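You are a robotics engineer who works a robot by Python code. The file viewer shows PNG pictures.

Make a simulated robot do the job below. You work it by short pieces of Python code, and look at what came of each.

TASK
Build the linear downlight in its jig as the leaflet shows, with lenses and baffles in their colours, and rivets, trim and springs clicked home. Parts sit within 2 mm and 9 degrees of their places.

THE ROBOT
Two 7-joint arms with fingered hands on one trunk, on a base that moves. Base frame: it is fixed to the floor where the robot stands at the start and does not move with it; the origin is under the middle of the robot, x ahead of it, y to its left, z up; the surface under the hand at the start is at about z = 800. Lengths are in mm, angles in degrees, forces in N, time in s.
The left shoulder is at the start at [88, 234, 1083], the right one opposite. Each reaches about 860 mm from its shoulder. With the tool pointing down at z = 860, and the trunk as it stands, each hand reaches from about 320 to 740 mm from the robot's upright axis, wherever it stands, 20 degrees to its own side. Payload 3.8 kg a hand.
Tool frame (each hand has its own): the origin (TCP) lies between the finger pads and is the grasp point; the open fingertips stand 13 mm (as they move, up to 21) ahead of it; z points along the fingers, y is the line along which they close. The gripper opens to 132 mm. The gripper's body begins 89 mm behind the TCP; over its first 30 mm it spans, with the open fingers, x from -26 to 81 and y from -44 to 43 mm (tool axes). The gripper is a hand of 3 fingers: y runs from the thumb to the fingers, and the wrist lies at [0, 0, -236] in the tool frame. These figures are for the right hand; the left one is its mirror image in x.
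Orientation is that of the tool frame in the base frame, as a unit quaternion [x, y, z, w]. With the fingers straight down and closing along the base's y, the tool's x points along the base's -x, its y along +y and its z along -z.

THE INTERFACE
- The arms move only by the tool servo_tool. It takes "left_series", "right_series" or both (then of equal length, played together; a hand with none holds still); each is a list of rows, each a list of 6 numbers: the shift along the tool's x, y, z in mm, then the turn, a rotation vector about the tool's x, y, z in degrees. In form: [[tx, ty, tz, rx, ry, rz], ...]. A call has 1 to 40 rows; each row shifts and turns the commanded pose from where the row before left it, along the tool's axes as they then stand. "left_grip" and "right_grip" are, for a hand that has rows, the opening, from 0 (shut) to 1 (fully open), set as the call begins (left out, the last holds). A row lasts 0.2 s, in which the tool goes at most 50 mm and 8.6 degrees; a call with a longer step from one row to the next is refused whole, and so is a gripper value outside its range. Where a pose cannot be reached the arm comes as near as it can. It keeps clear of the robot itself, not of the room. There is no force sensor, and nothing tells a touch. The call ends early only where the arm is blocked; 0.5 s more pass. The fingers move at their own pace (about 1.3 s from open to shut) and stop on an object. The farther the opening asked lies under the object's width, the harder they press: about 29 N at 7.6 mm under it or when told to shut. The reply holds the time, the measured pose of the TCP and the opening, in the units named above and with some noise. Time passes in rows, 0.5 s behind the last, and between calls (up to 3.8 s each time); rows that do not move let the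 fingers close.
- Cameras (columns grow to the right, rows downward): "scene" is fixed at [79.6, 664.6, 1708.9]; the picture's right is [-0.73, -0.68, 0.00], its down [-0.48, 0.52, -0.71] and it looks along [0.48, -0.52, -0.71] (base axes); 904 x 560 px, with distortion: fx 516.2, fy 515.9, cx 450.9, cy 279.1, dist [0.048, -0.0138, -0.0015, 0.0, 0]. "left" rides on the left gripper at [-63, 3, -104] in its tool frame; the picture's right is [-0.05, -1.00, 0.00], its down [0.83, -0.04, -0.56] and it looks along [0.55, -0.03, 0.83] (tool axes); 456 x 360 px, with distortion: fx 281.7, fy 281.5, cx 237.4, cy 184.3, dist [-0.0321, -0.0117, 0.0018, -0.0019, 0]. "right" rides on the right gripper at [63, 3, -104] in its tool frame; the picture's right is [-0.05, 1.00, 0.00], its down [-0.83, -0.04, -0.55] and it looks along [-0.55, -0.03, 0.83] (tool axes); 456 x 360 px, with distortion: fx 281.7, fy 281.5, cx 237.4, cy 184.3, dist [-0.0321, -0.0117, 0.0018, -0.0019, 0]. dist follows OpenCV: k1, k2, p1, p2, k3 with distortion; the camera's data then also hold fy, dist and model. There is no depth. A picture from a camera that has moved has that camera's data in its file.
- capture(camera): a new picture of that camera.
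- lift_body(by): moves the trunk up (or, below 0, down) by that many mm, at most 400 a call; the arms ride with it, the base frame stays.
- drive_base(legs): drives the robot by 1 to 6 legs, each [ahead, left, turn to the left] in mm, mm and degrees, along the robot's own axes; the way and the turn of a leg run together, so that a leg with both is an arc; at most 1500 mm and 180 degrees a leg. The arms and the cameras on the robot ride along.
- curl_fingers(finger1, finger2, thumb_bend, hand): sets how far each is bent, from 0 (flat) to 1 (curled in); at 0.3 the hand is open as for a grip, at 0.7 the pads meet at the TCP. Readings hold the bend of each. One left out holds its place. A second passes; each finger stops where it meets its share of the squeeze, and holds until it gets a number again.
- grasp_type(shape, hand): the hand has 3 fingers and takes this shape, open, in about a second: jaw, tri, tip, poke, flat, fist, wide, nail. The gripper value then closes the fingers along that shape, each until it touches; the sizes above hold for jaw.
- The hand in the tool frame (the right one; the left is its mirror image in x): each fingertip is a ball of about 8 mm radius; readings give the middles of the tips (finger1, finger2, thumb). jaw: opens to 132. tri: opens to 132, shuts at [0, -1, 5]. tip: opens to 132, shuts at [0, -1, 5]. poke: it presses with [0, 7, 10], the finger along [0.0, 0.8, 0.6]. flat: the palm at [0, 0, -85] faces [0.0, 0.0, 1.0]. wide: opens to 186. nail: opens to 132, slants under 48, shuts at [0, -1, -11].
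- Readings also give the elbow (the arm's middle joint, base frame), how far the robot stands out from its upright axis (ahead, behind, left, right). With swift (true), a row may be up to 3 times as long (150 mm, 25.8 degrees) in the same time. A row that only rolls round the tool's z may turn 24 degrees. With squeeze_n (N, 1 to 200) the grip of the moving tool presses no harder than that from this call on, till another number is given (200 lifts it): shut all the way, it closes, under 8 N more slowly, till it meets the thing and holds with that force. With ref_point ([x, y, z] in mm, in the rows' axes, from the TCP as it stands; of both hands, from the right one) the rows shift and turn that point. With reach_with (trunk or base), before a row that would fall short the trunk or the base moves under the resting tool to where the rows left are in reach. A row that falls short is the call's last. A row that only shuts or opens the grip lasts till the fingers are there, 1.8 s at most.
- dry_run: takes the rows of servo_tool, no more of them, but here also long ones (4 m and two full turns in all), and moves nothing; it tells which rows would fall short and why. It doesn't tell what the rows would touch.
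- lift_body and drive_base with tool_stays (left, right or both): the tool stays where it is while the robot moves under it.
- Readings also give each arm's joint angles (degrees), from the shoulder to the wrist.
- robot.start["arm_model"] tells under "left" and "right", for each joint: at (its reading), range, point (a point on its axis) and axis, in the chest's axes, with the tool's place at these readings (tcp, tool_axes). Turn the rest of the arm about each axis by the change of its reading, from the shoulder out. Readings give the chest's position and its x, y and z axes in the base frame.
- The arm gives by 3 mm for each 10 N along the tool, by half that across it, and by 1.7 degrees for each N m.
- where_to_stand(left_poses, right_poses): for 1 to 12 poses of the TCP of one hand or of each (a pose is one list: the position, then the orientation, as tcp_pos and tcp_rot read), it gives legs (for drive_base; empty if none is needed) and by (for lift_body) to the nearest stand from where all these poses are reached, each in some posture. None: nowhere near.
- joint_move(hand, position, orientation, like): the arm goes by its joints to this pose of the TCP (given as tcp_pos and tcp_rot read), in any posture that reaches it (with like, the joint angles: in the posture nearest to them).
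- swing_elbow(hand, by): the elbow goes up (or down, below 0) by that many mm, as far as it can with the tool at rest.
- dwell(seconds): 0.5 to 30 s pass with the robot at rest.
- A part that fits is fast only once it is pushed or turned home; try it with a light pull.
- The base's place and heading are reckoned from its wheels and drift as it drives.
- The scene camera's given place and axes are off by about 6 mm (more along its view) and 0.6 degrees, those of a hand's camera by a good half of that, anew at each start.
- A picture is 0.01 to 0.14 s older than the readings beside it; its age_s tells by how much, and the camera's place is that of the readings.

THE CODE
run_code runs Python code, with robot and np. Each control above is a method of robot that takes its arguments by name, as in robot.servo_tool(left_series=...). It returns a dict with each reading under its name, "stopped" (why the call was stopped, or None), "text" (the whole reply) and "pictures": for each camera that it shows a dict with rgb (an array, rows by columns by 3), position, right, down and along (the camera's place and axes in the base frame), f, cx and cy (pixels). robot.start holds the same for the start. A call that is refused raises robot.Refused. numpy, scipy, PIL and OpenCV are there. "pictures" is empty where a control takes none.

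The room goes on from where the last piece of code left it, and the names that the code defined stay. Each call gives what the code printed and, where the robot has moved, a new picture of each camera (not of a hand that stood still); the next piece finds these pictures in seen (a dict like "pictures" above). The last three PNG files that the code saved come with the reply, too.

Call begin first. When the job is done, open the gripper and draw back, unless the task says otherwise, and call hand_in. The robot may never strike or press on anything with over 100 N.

Request:
begin()

```text
The code runs in /workdir/runs/start0.
time: 0.0
left_tcp_pos: [542.2, 262.8, 1052.1]
left_tcp_rot: [-0.001, 1.0, 0.0, 0.0]
left_finger_gap: 132.2
left_shape: jaw
left_bend: [0.3, 0.3, 0.3]
left_fingertips: [[-11.4, 73.5, 5.2], [12.1, 73.2, 5.2], [0.0, -75.5, 4.2]]
left_joint angles: [118.6, 70.7, -58.6, 84.5, -78.5, 113.4, -45.0]
left_elbow: [329.4, 434.5, 1166.1]
right_tcp_pos: [470.5, -190.5, 1081.6]
right_tcp_rot: [0.001, 1.0, 0.0, 0.0]
right_finger_gap: 131.7
right_shape: jaw
right_bend: [0.3, 0.3, 0.3]
right_fingertips: [[12.2, 74.0, 5.0], [-11.7, 74.1, 4.7], [0.6, -75.1, 4.0]]
right_joint angles: [122.9, 68.4, -55.1, 98.6, -68.9, 115.2, 155.4]
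right_elbow: [333.9, -418.4, 1184.1]
trunk travel left (down, up): [-375.0, 107.0]
robot x, y, heading: [1.6, 1.1, 0.2]
stands out: [629.0, 280.0, 506.0, 493.0]
chest position: [41.0, 0.5, 1074.4]
chest axes: [[0.8929, 0.0, -0.4503], [0.0, 1.0, 0.0], [0.4503, 0.0, 0.8929]]
at 0 s; pictures: scene, right, left
```

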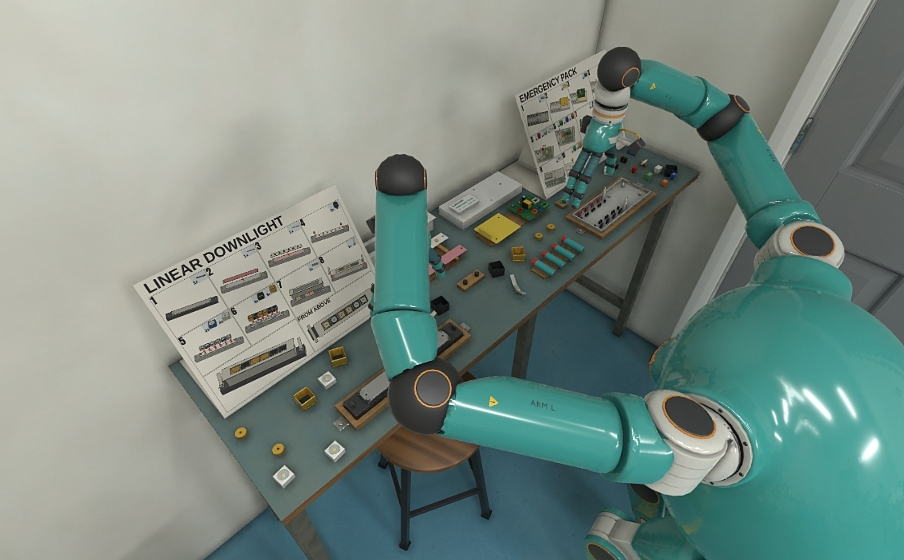

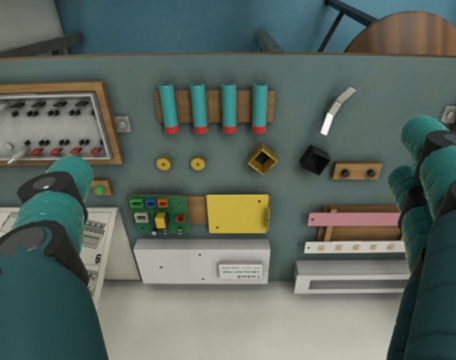

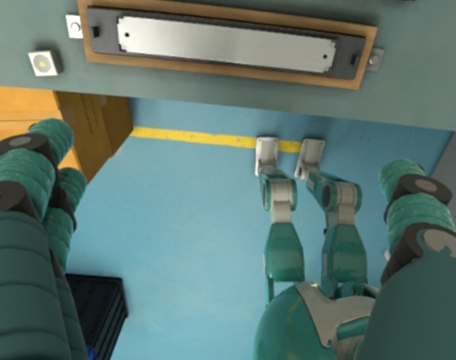

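```python
from PIL import Image
import cv2, json
s=robot.start
print(s.keys())
for k,v in s.items():
    if k not in('pictures','text'): print(k,v)
for c,p in s['pictures'].items():
    print(c,{k:(v if k!='rgb' else v.shape) for k,v in p.items()})
im=Image.fromarray(s['pictures']['scene']['rgb'])
im.crop((120,170,400,430)).resize((1400,1300),Image.LANCZOS).save('a.png')
im.crop((200,150,560,520)).resize((1260,1295),Image.LANCZOS).save('b.png')
```

```text
dict_keys(['stopped', 'text', 'time', 'left_tcp_pos', 'left_tcp_rot', 'left_finger_gap', 'left_shape', 'left_bend', 'left_fingertips', 'left_joint angles', 'left_elbow', 'right_tcp_pos', 'right_tcp_rot', 'right_finger_gap', 'right_shape', 'right_bend', 'right_fingertips', 'right_joint angles', 'right_elbow', 'trunk travel left (down, up)', 'robot x, y, heading', 'stands out', 'chest position', 'chest axes', 'pictures', 'arm_model'])
stopped None
time 0.0
left_tcp_pos [542.2, 262.8, 1052.1]
left_tcp_rot [-0.001, 1.0, 0.0, 0.0]
left_finger_gap 132.2
left_shape jaw
left_bend [0.3, 0.3, 0.3]
left_fingertips [[-11.4, 73.5, 5.2], [12.1, 73.2, 5.2], [0.0, -75.5, 4.2]]
left_joint angles [118.6, 70.7, -58.6, 84.5, -78.5, 113.4, -45.0]
left_elbow [329.4, 434.5, 1166.1]
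right_tcp_pos [470.5, -190.5, 1081.6]
right_tcp_rot [0.001, 1.0, 0.0, 0.0]
right_finger_gap 131.7
right_shape jaw
right_bend [0.3, 0.3, 0.3]
right_fingertips [[12.2, 74.0, 5.0], [-11.7, 74.1, 4.7], [0.6, -75.1, 4.0]]
right_joint angles [122.9, 68.4, -55.1, 98.6, -68.9, 115.2, 155.4]
right_elbow [333.9, -418.4, 1184.1]
trunk travel left (down, up) [-375.0, 107.0]
robot x, y, heading [1.6, 1.1, 0.2]
stands out [629.0, 280.0, 506.0, 493.0]
chest position [41.0, 0.5, 1074.4]
chest axes [[0.8929, 0.0, -0.4503], [0.0, 1.0, 0.0], [0.4503, 0.0, 0.8929]]
arm_model {'left': {'at': [118.56, 70.75, -58.56, 84.5, -78.54, 113.38, -45.04], 'range': [[-66.0, 170.0], [-23.0, 147.0], [-147.0, 147.0], [2.0, 144.0], [-164.0, 164.0], [-115.0, 115.0], [-172.0, 172.0]], 'point': [[20.0, 173.9, 0.0], [37.9, 234.0, 28.8], [88.4, 300.2, 78.0], [216.6, 433.5, 210.7], [269.2, 394.0, 285.6], [350.5, 263.0, 416.7], [375.3, 263.0, 367.6]], 'axis': [[0.0, -0.9553, -0.2955], [-0.4781, -0.2596, 0.8391], [-0.5217, -0.6846, -0.509], [0.7765, -0.1339, -0.6158], [-0.4018, 0.6476, -0.6474], [0.6301, 0.7086, 0.3177], [-0.4505, 0.0003, 0.8928]], 'slides': [False, False, False, False, False, False, False], 'tcp': [457.0, 262.9, 205.7], 'tool_axes': [[-0.8928, -0.0014, -0.4505], [-0.0011, 1.0, -0.0009], [0.4505, -0.0003, -0.8928]]}, 'right': {'at': [122.9, 68.38, -55.06, 98.59, -68.94, 115.16, 155.44], 'range': [[-66.0, 170.0], [-23.0, 147.0], [-147.0, 147.0], [2.0, 144.0], [-164.0, 164.0], [-115.0, 115.0], [-172.0, 172.0]], 'point': [[20.0, -173.9, 0.0], [37.1, -233.6, 30.1], [88.0, -295.9, 83.8], [213.4, -419.5, 228.1], [243.5, -356.6, 299.4], [272.7, -190.0, 410.5], [297.5, -190.0, 361.4]], 'axis': [[0.0, -0.9553, 0.2955], [0.5432, -0.2481, -0.8021], [0.5262, -0.6439, 0.5555], [-0.82, -0.2111, 0.532], [0.1442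, 0.8233, 0.549], [-0.8115, 0.4158, -0.4105], [0.4513, -0.0004, -0.8924]], 'slides': [False, False, False, False, False, False, False], 'tcp': [379.4, -190.1, 199.6], 'tool_axes': [[-0.8924, 0.0001, -0.4513], [0.0003, 1.0, -0.0003], [0.4513, -0.0004, -0.8924]]}}
scene {'position': array([  79.6,  664.6, 1708.9]), 'right': array([-0.7329, -0.6804,  0.    ]), 'down': array([-0.4808,  0.5179, -0.7075]), 'along': array([ 0.4814, -0.5185, -0.7067]), 'f': 516.2, 'cx': 450.9, 'cy': 279.1, 'fy': 515.9, 'dist': array([ 0.048 , -0.0138, -0.0015,  0.    ,  0.    ]), 'model': 'radial', 'age_s': 0.04, 'rgb': (560, 904, 3)}
right {'position': array([ 406.6, -186.5, 1186.1]), 'right': array([ 0.0515,  0.9986, -0.0017]), 'down': array([ 0.8303, -0.0418,  0.5557]), 'along': array([ 0.5549, -0.03  , -0.8314]), 'f': 281.7, 'cx': 237.4, 'cy': 184.3, 'fy': 281.5, 'dist': array([-0.0321, -0.0117,  0.0018, -0.0019,  0.    ]), 'model': 'radial', 'age_s': 0.044, 'rgb': (360, 456, 3)}
left {'position': array([ 604.2,  264.7, 1154. ]), 'right': array([ 5.300e-02, -9.986e-01,  4.000e-04]), 'down': array([-0.8307, -0.0439,  0.5551]), 'along': array([-0.5543, -0.0298, -0.8318]), 'f': 281.7, 'cx': 237.4, 'cy': 184.3, 'fy': 281.5, 'dist': array([-0.0321, -0.0117,  0.0018, -0.0019,  0.    ]), 'model': 'radial', 'age_s': 0.037, 'rgb': (360, 456, 3)}
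at 0 s; pictures: a.png, b.png
```

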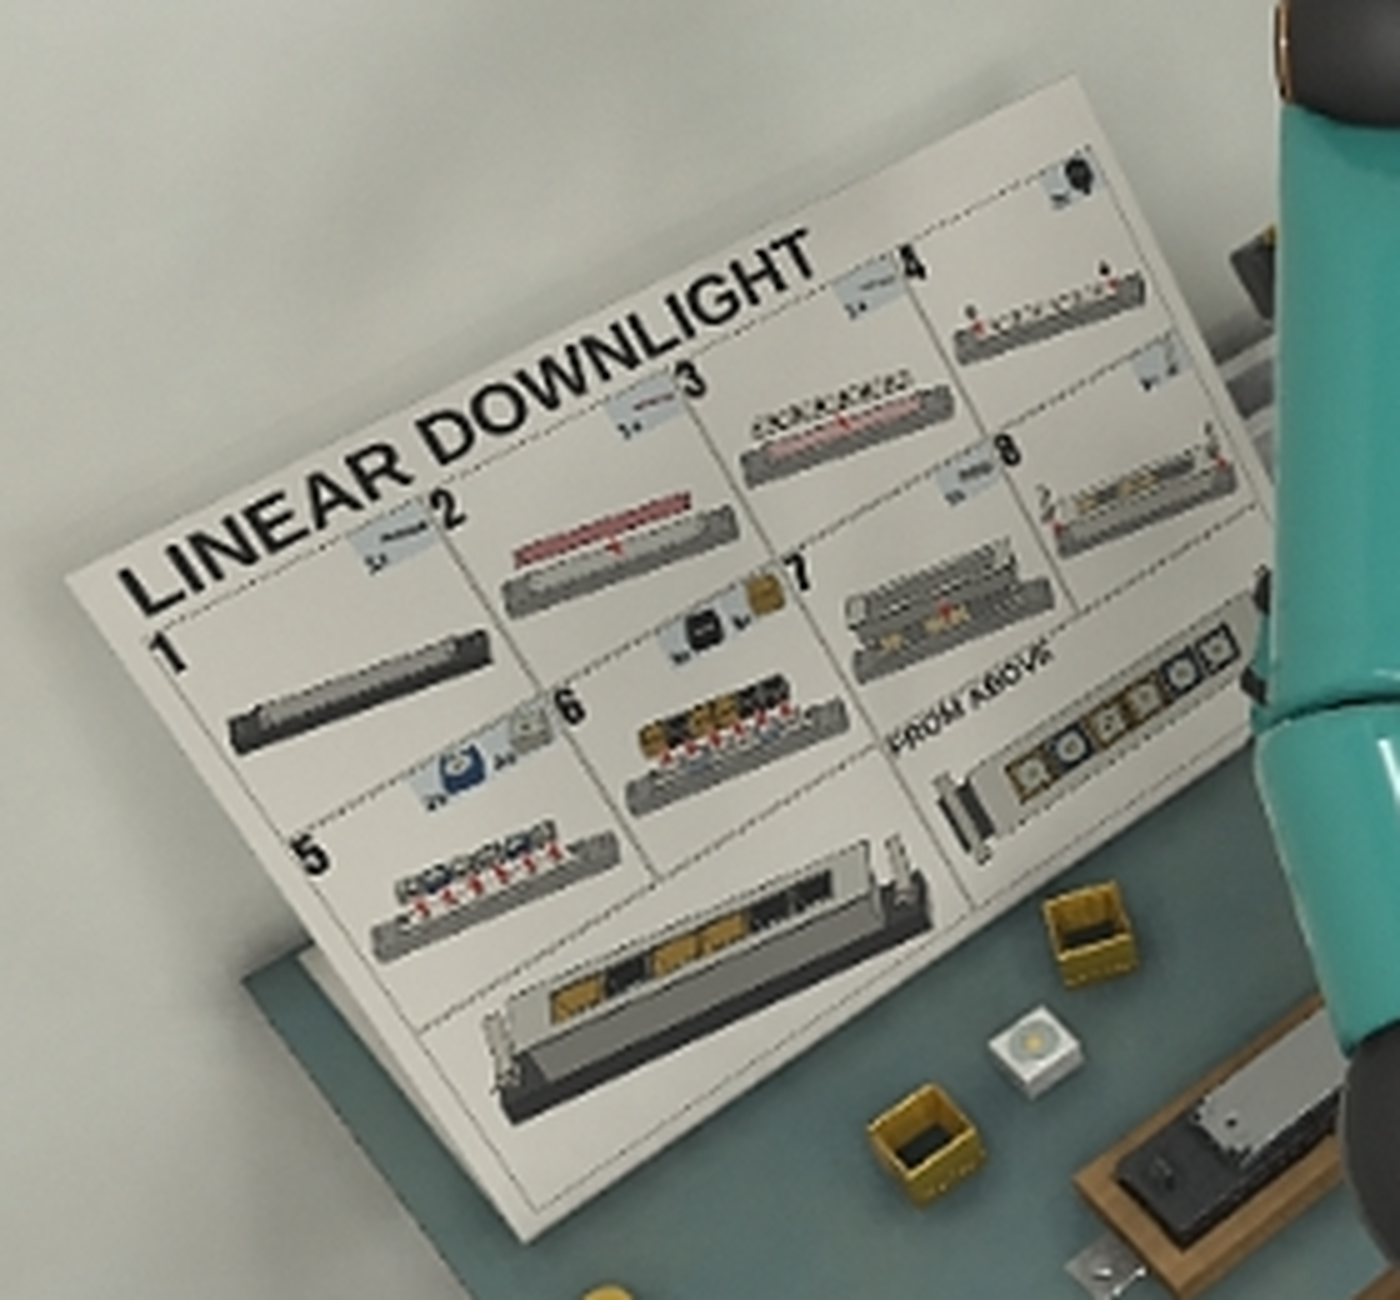

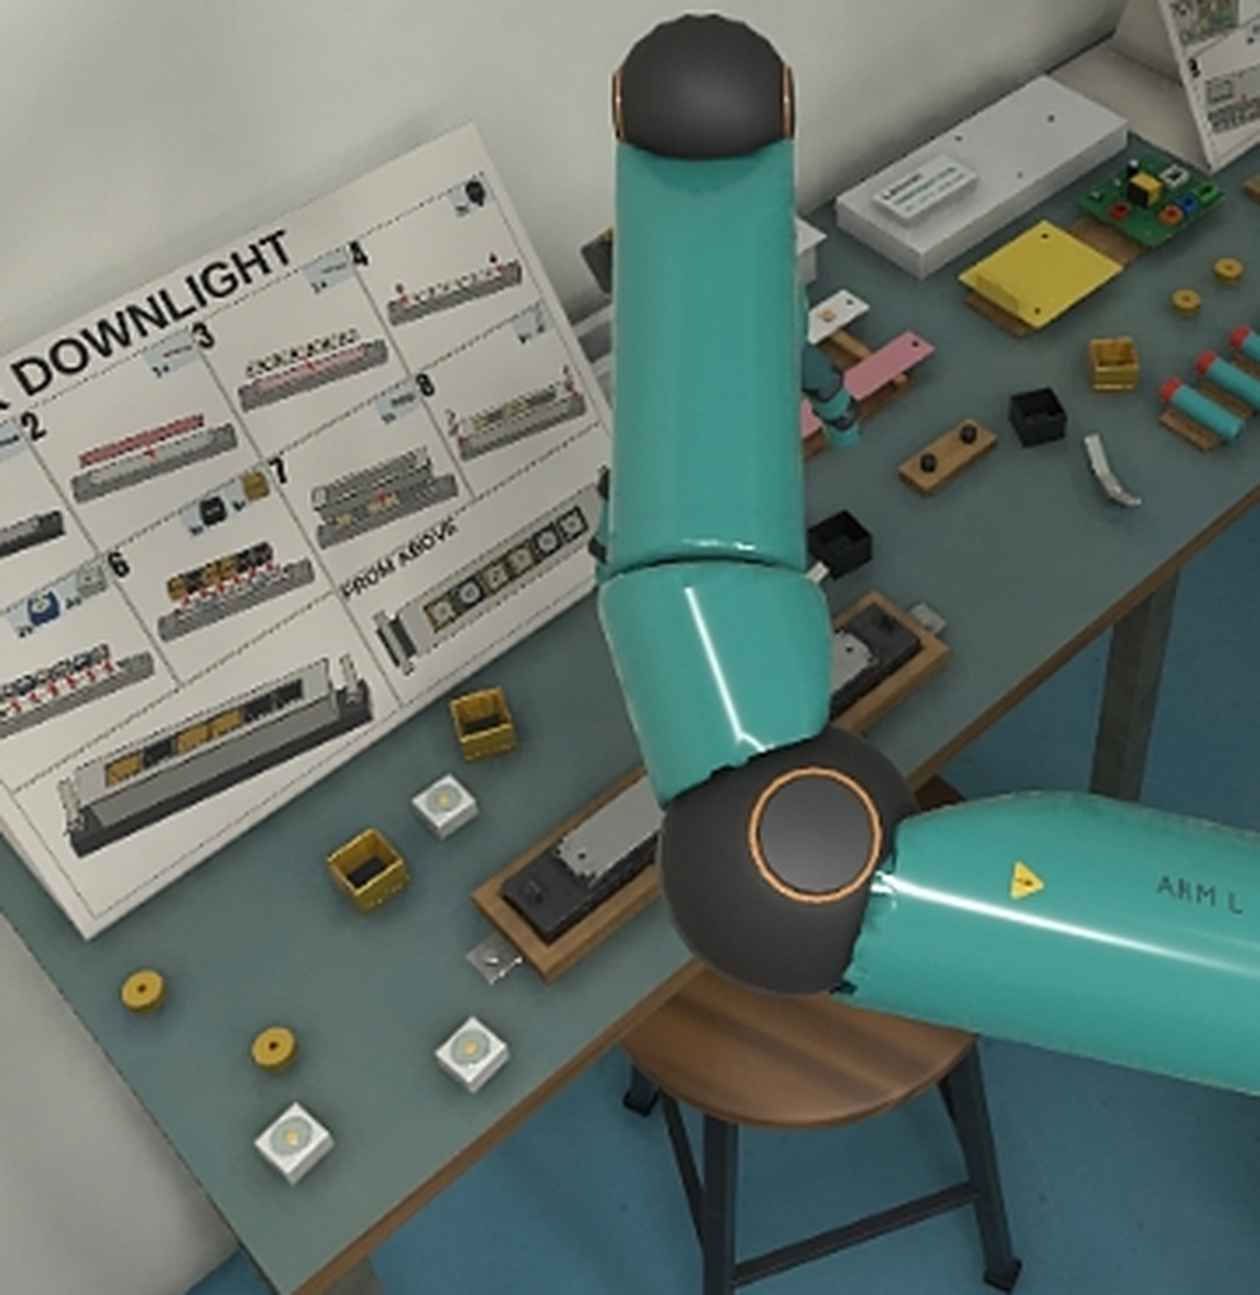

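```python
from scipy.spatial.transform import Rotation as Rot
from PIL import ImageDraw
np.set_printoptions(precision=2,suppress=True,linewidth=160)
ST={'r':robot.start}
def upd(r):
    if 'left_tcp_pos' in r: ST['r']=r
    if r.get('stopped'): print('STOPPED:',r['stopped'])
    return r
def pose(h):
    r=ST['r']; return np.array(r[h+'_tcp_pos'],float), Rot.from_quat(r[h+'_tcp_rot'])
def Rdown(yaw=0,tilt=0,roll=0):
    # tool pointing down, yaw about base z from start orientation; tilt about tool y; roll about tool x
    return Rot.from_euler('z',yaw,degrees=True)*Rot.from_quat([0,1,0,0])*Rot.from_euler('y',tilt,degrees=True)*Rot.from_euler('x',roll,degrees=True)
def mkrows(p0,R0,p1,R1,step=40,astep=8,n=None):
    p0=np.array(p0,float);p1=np.array(p1,float)
    rv=(R0.inv()*R1).as_rotvec()
    if n is None: n=int(max(1,np.ceil(np.linalg.norm(p1-p0)/step),np.ceil(np.degrees(np.linalg.norm(rv))/astep)))
    rows=[];R=R0
    for i in range(n):
        t=R.inv().apply((p1-p0)/n)
        rows.append([float(x) for x in list(t)+list(np.degrees(rv/n))])
        R=R*Rot.from_rotvec(rv/n)
    return rows
def K(p): return np.array([[p['f'],0,p['cx']],[0,p.get('fy',p['f']),p['cy']],[0,0,1.]])
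def CR(p): return np.array([p['right'],p['down'],p['along']],float)
def ray(p,uv):
    uv=np.array(uv,float).reshape(-1,1,2)
    n=cv2.undistortPoints(uv,K(p),np.array(p['dist'],float)).reshape(-1,2)
    d=np.c_[n,np.ones(len(n))]@CR(p)
    return d/np.linalg.norm(d,axis=1)[:,None]
def bp(p,uv,z):
    d=ray(p,uv);o=np.array(p['position'],float)
    X=o+d*((z-o[2])/d[:,2])[:,None]
    return X[0] if np.ndim(uv)==1 else X
def proj(p,X):
    one=np.ndim(X)==1
    X=np.array(X,float).reshape(-1,3)
    c=(X-p['position'])@CR(p).T
    x=c[:,0]/c[:,2];y=c[:,1]/c[:,2];r2=x*x+y*y
    k1,k2,p1,p2,k3=p['dist']
    f=1+k1*r2+k2*r2*r2+k3*r2**3
    u=(x*f+2*p1*x*y+p2*(r2+2*x*x))*p['f']+p['cx'];v=(y*f+p1*(r2+2*y*y)+2*p2*x*y)*p['fy']+p['cy']
    o=np.c_[u,v]
    return o[0] if one else o
def tri(obs):
    A=np.zeros((3,3));b=np.zeros(3)
    for p,uv in obs:
        d=ray(p,uv)[0];M=np.eye(3)-np.outer(d,d);A+=M;b+=M@p['position']
    X=np.linalg.solve(A,b)
    return X,[np.round(proj(p,X)-uv,1) for p,uv in obs]
def show(p,name='a.png',box=None,sc=3,grid=True):
    im=Image.fromarray(p['rgb'] if isinstance(p,dict) else p)
    if box is None: box=(0,0)+im.size
    im=im.crop(box);im=im.resize((int(im.size[0]*sc),int(im.size[1]*sc)),Image.BICUBIC)
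    if grid:
        d=ImageDraw.Draw(im);g=10 if sc>=6 else 20 if sc>=3 else 50
        for u in range((box[0]//g+1)*g,box[2],g):
            x=(u-box[0]+.5)*sc;d.line([x,0,x,8],fill=(255,0,0));d.text((x-8,9),str(u),fill=(255,0,0))
        for v in range((box[1]//g+1)*g,box[3],g):
            y=(v-box[1]+.5)*sc;d.line([0,y,8,y],fill=(255,0,0));d.text((10,y-5),str(v),fill=(255,0,0))
    im.save(name)
S0=robot.start['pictures']
for n,uv in dict(leafBL=(225,417),leafTL=(134,286),lens=(284,476),lens2=(335,451),jigL=(345,415),jigR=(462,330),tabcorner=(283,523),tabback=(169,365)).items():
    print(n,bp(S0['scene'],uv,800))
print(bp(S0['left'],(100,30),815),bp(S0['left'],(350,55),815))
p,R=pose('left')
r=robot.dry_run(left_series=mkrows(p,R,[520,420,1050],Rdown(170),n=4));print(r['text'])
r=robot.dry_run(left_series=mkrows(p,R,[520,420,1050],Rdown(-170),n=4));print(r['text'])
```

```text
leafBL [762.12 576.45 800.  ]
leafTL [1244.03  537.56  800.  ]
lens [577.88 566.91 800.  ]
lens2 [548.58 476.2  800.  ]
jigL [593.87 416.49 800.  ]
jigR [569.12 100.38 800.  ]
tabcorner [510.77 613.87 800.  ]
tabback [959.64 591.2  800.  ]
[570.33 410.46 815.  ] [559.53 135.44 815.  ]
every row is in reach
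left fingertips at the last pose, as now bent (base frame): [[495.0, 349.0, 1045.0], [519.0, 345.0, 1045.0], [533.0, 494.0, 1046.0]]
left hand would fall short: row 3, 4 (row 3: joint 6, 7 at its end (1 is at the shoulder); short by 13.0 mm and 14.0 degrees; another posture of the arm reaches the last pose; with reach_with the robot looks for a place from which the rows are in reach)
left fingertips at the last pose, as now bent (base frame): [[521.0, 345.0, 1045.0], [544.0, 349.0, 1045.0], [507.0, 494.0, 1046.0]]
at 0 s; pictures: scene
```

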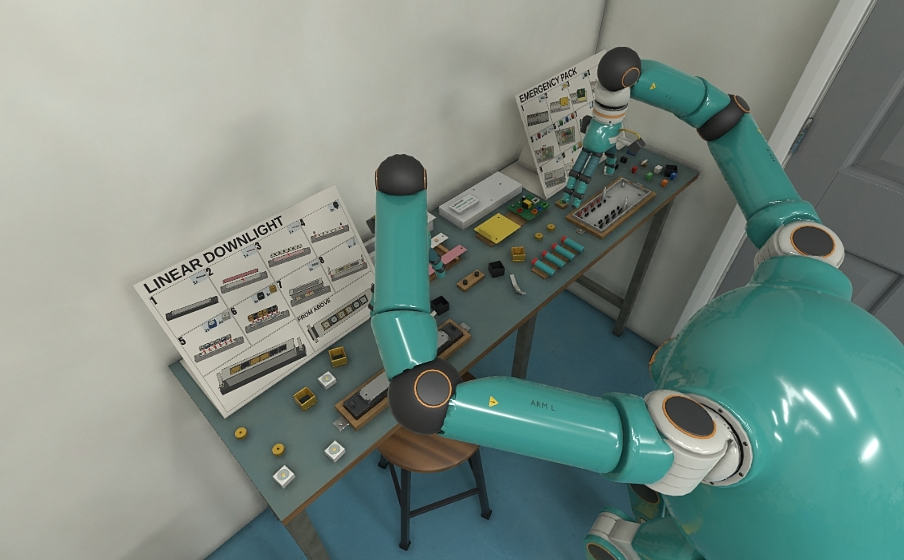

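```python
CMD={}
def servo(h,rows,grip=None,**kw):
    r=None
    for i in range(0,len(rows),40):
        a={h+'_series':rows[i:i+40]}
        if grip is not None: a[h+'_grip']=float(grip)
        a.update(kw)
        r=upd(robot.servo_tool(**a))
        if r.get('stopped'): break
    return r
def goto(h,p1=None,R1=None,grip=None,step=40,astep=8,n=None,quiet=False,**kw):
    p,R=pose(h)
    if p1 is None:p1=p
    if R1 is None:R1=R
    r=servo(h,mkrows(p,R,p1,R1,step,astep,n),grip,**kw)
    q,Q=pose(h)
    if not quiet: print(h,'at',q,'err',q-np.array(p1),'rot',np.degrees((Q*R1.inv()).as_rotvec()),'gap',r[h+'_finger_gap'],'t',r['time'])
    return r
r=goto('left',[520,420,1050],Rdown(170))
print(r['text'])
```

```text
left at [ 517.4  421.1 1050.1] err [-2.6  1.1  0.1] rot [-0.   -0.    0.02] gap 132.2 t 5.0
time: 5.0
left_tcp_pos: [517.4, 421.1, 1050.1]
left_tcp_rot: [0.996, -0.087, 0.0, 0.0]
left_finger_gap: 132.2
left_shape: jaw
left_bend: [0.3, 0.3, 0.3]
left_fingertips: [[-11.4, 73.5, 5.2], [12.1, 73.2, 5.2], [0.0, -75.5, 4.2]]
left_joint angles: [129.2, 90.0, -81.8, 80.5, -73.8, 106.6, 100.9]
left_elbow: [245.8, 495.6, 1192.5]
right_tcp_pos: [470.5, -190.6, 1081.5]
right_tcp_rot: [0.001, 1.0, 0.0, 0.0]
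right_finger_gap: 131.7
right_shape: jaw
right_bend: [0.3, 0.3, 0.3]
right_fingertips: [[12.2, 74.0, 5.0], [-11.7, 74.1, 4.7], [0.6, -75.1, 4.0]]
right_joint angles: [122.8, 68.4, -55.1, 98.6, -69.0, 115.1, 155.4]
right_elbow: [334.4, -417.8, 1182.3]
left joints allow a turn about the tool's z of: [270.0, -70.0]
trunk travel left (down, up): [-375.0, 107.0]
robot x, y, heading: [1.6, 1.1, 0.2]
stands out: [566.0, 280.0, 563.0, 493.0]
chest position: [40.9, 0.4, 1074.9]
chest axes: [[0.8932, 0.0, -0.4496], [0.0, 1.0, 0.0001], [0.4496, -0.0001, 0.8932]]
at 5 s; pictures: scene, left
```

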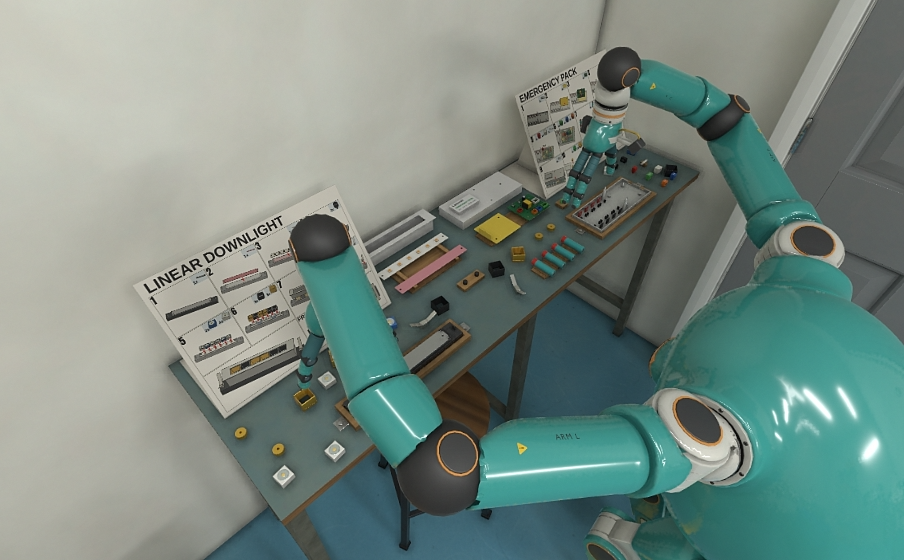

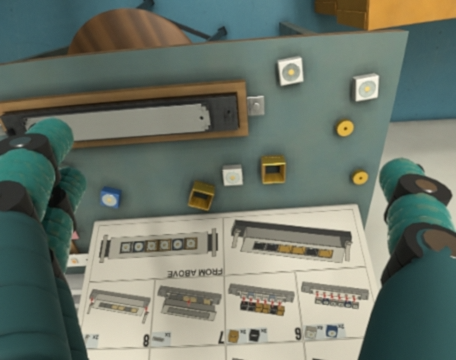

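```python
S1=dict(seen)
print(tri([(S1['scene'],(225,417)),(S1['left'],(358,204))]))
print(tri([(S1['scene'],(390,305)),(S1['left'],(95,221))]))
print(tri([(S1['scene'],(283,523)),(S1['left'],(408,31))]))
print(tri([(S1['scene'],(241,432)),(S1['left'],(360,177))]))
print(tri([(S1['scene'],(284,473)),(S1['left'],(367,88))]))
for z in (1000,1050,1100): print(bp(S1['scene'],(134,286),z),bp(S1['scene'],(336,185),z))
def showr(p,name='a.png',sc=3,box=None):
    im=Image.fromarray(p['rgb'])
    if box: im=im.crop(box)
    im.rotate(180).resize((int(im.size[0]*sc),int(im.size[1]*sc)),Image.LANCZOS).save(name)
r=goto('left',[620,390,1020],Rdown(180,0)); print(Rdown(180,20).apply([0,0,1]))
showr(r['pictures']['left'])
```

```text
(array([743.97, 578.89, 814.92]), [array([1.4, 2.5]), array([-0. ,  3.6])])
(array([720.01, 174.3 , 825.59]), [array([1.8, 1.5]), array([1.1, 3.3])])
(array([505.84, 613.4 , 806.52]), [array([1. , 0.4]), array([0.8, 1.5])])
(array([691.12, 574.85, 819.09]), [array([1.7, 2.2]), array([0.4, 3.7])])
(array([560.73, 565.59, 830.45]), [array([2.4, 1.2]), array([1.8, 3.7])])
[ 987.8   565.51 1000.  ] [ 975.78   98.63 1000.  ]
[ 923.74  572.5  1050.  ] [ 912.57  138.55 1050.  ]
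[ 859.68  579.49 1100.  ] [ 849.36  178.47 1100.  ]
left at [ 620.6  389.4 1021. ] err [ 0.6 -0.6  1. ] rot [-0.23  0.11 -0.23] gap 132.2 t 6.2
[ 0.34 -0.   -0.94]
Traceback (most recent call last):
  File "code4", line 14, in <module>
    showr(r['pictures']['left'])
          ~~~~~~~~~~~~~^^^^^^^^
KeyError: 'left'
at 6 s; pictures: scene, left
```

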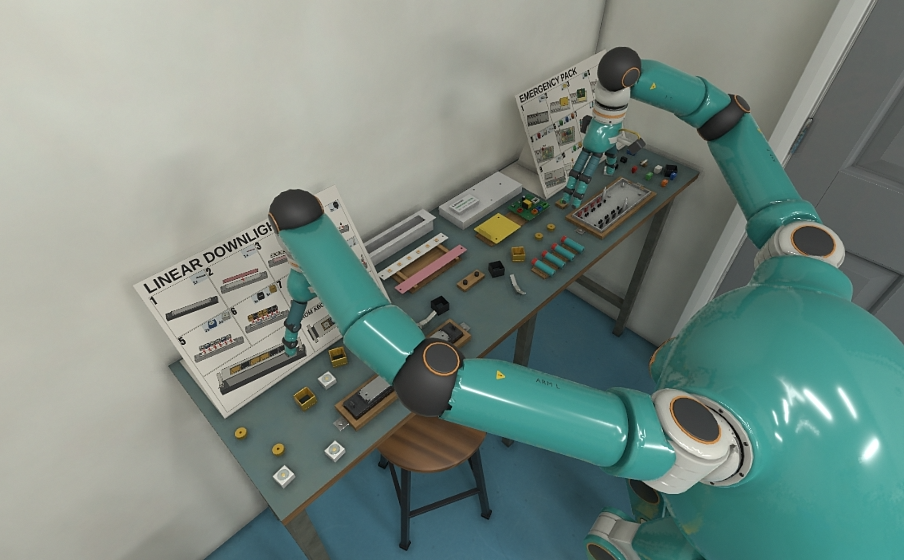

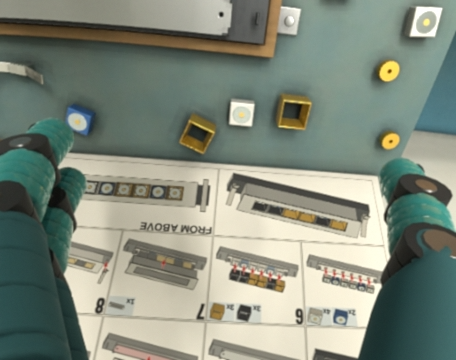

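```python
def cap(c):
    r=robot.capture(camera=c); upd(r); return r['pictures'][c]
LF=[]
for pt in ([735,470,1000],[735,290,1000]):
    goto('left',pt,Rdown(180,25)); LF.append(cap('left'))
showr(LF[0],'a.png');showr(LF[1],'b.png')
```

```text
left at [ 736.2  471.5 1000.4] err [1.2 1.5 0.4] rot [0.26 0.29 0.41] gap 132.2 t 7.5
left at [734.7 287.9 998.2] err [-0.3 -2.1 -1.8] rot [-0.11 -0.29 -0.02] gap 132.2 t 8.9
at 9 s; pictures: scene, left, a.png, b.png
```

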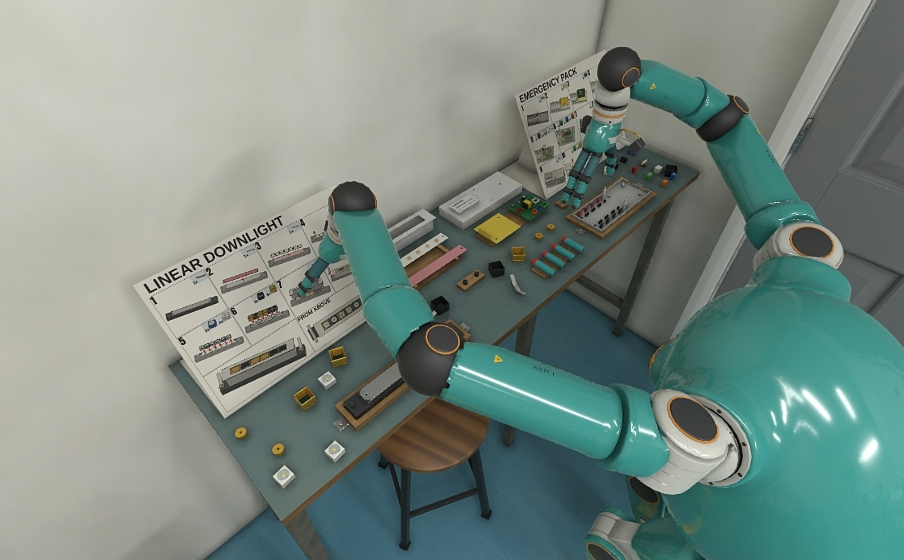

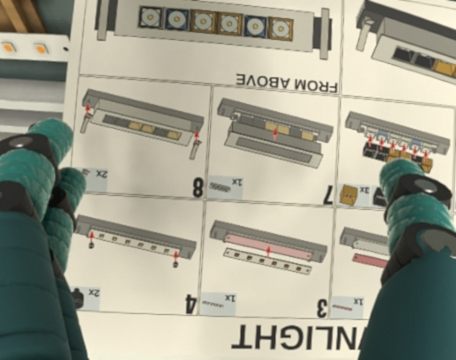

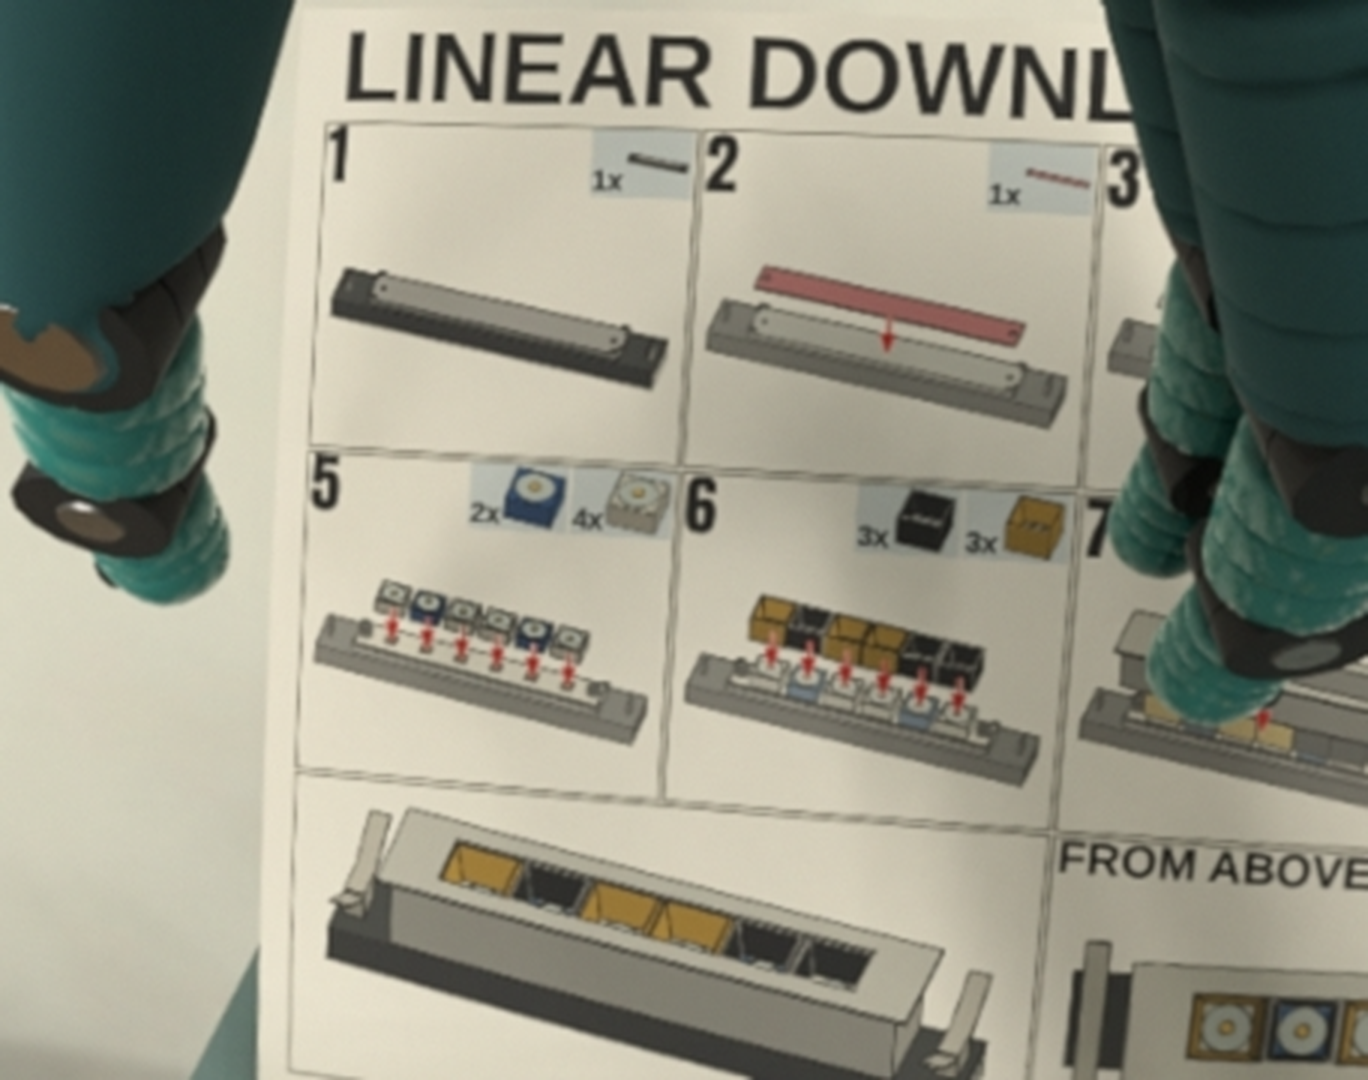

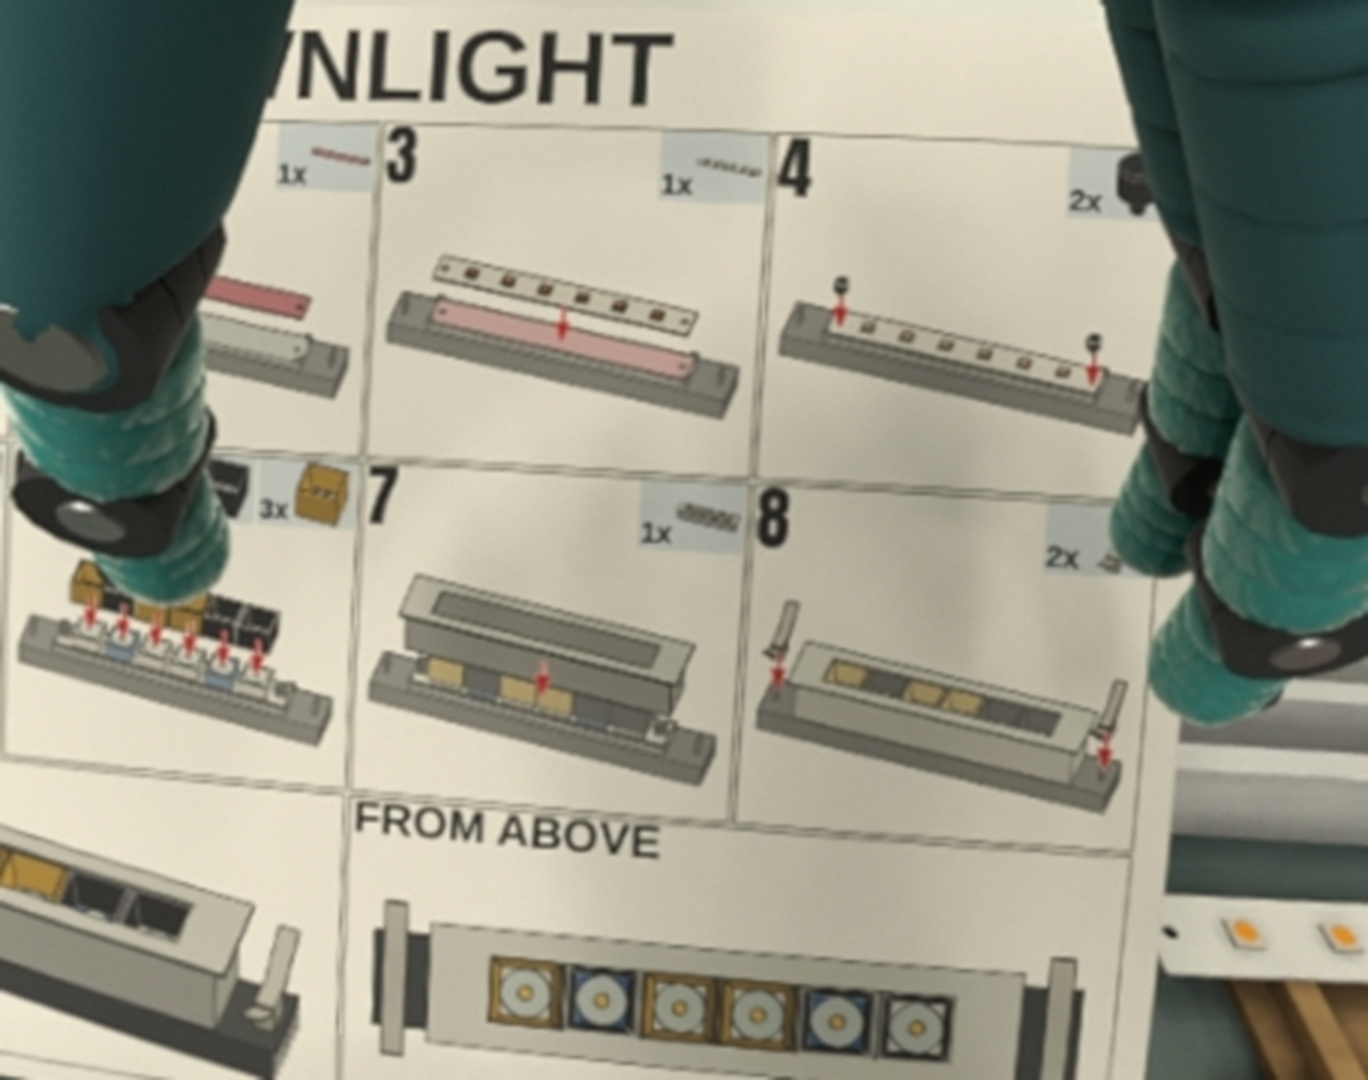

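```python
def r3(u,v,sc=3): return (456-u/sc-0.5,360-v/sc-0.5)
print(tri([(LF[0],r3(1053,832)),(LF[1],r3(347,792))]))
print(tri([(LF[0],r3(1103,146)),(LF[1],r3(381,123))]))
print(tri([(LF[0],r3(1083,492)),(LF[1],r3(362,458))]))
```

```text
(array([780.79, 368.48, 889.99]), [array([0. , 0.2]), array([ 0. , -0.2])])
(array([ 867.67,  365.44, 1041.01]), [array([ 0. , -0.2]), array([-0. ,  0.1])])
(array([823.73, 366.64, 966.13]), [array([-0. ,  0.2]), array([ 0. , -0.2])])
at 9 s; pictures: none, as the robot has not moved
```

```python
nrm=np.array([-0.866,0,0.5]);upv=np.array([.5,0,.866]);c0=np.array([823.7,0,966.1])
def lp(y,s,off=45): 
    q=c0+upv*s+nrm*off;q[1]=y;return q
LG=[]
for pt in (lp(225,0),lp(265,-100),lp(470,-100)):
    goto('left',pt,Rdown(180,25)); LG.append(cap('left'))
showr(LG[0],'a.png',4,(60,20,400,360));showr(LG[1],'b.png',3.5,(40,0,456,300));showr(LG[2],'c.png',3.5,(20,0,456,330))
```

```text
left at [785.1 223.6 988.9] err [ 0.37 -1.4   0.3 ] rot [-0.09 -0.07 -0.14] gap 132.2 t 9.9
left at [733.4 267.  902.6] err [-1.33  2.    0.6 ] rot [ 0.36 -0.18 -0.04] gap 132.2 t 11.1
left at [735.  467.6 900.8] err [ 0.27 -2.4  -1.2 ] rot [-0.06  0.04 -0.25] gap 132.2 t 12.7
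at 13 s; pictures: scene, left, a.png, b.png, c.png
```

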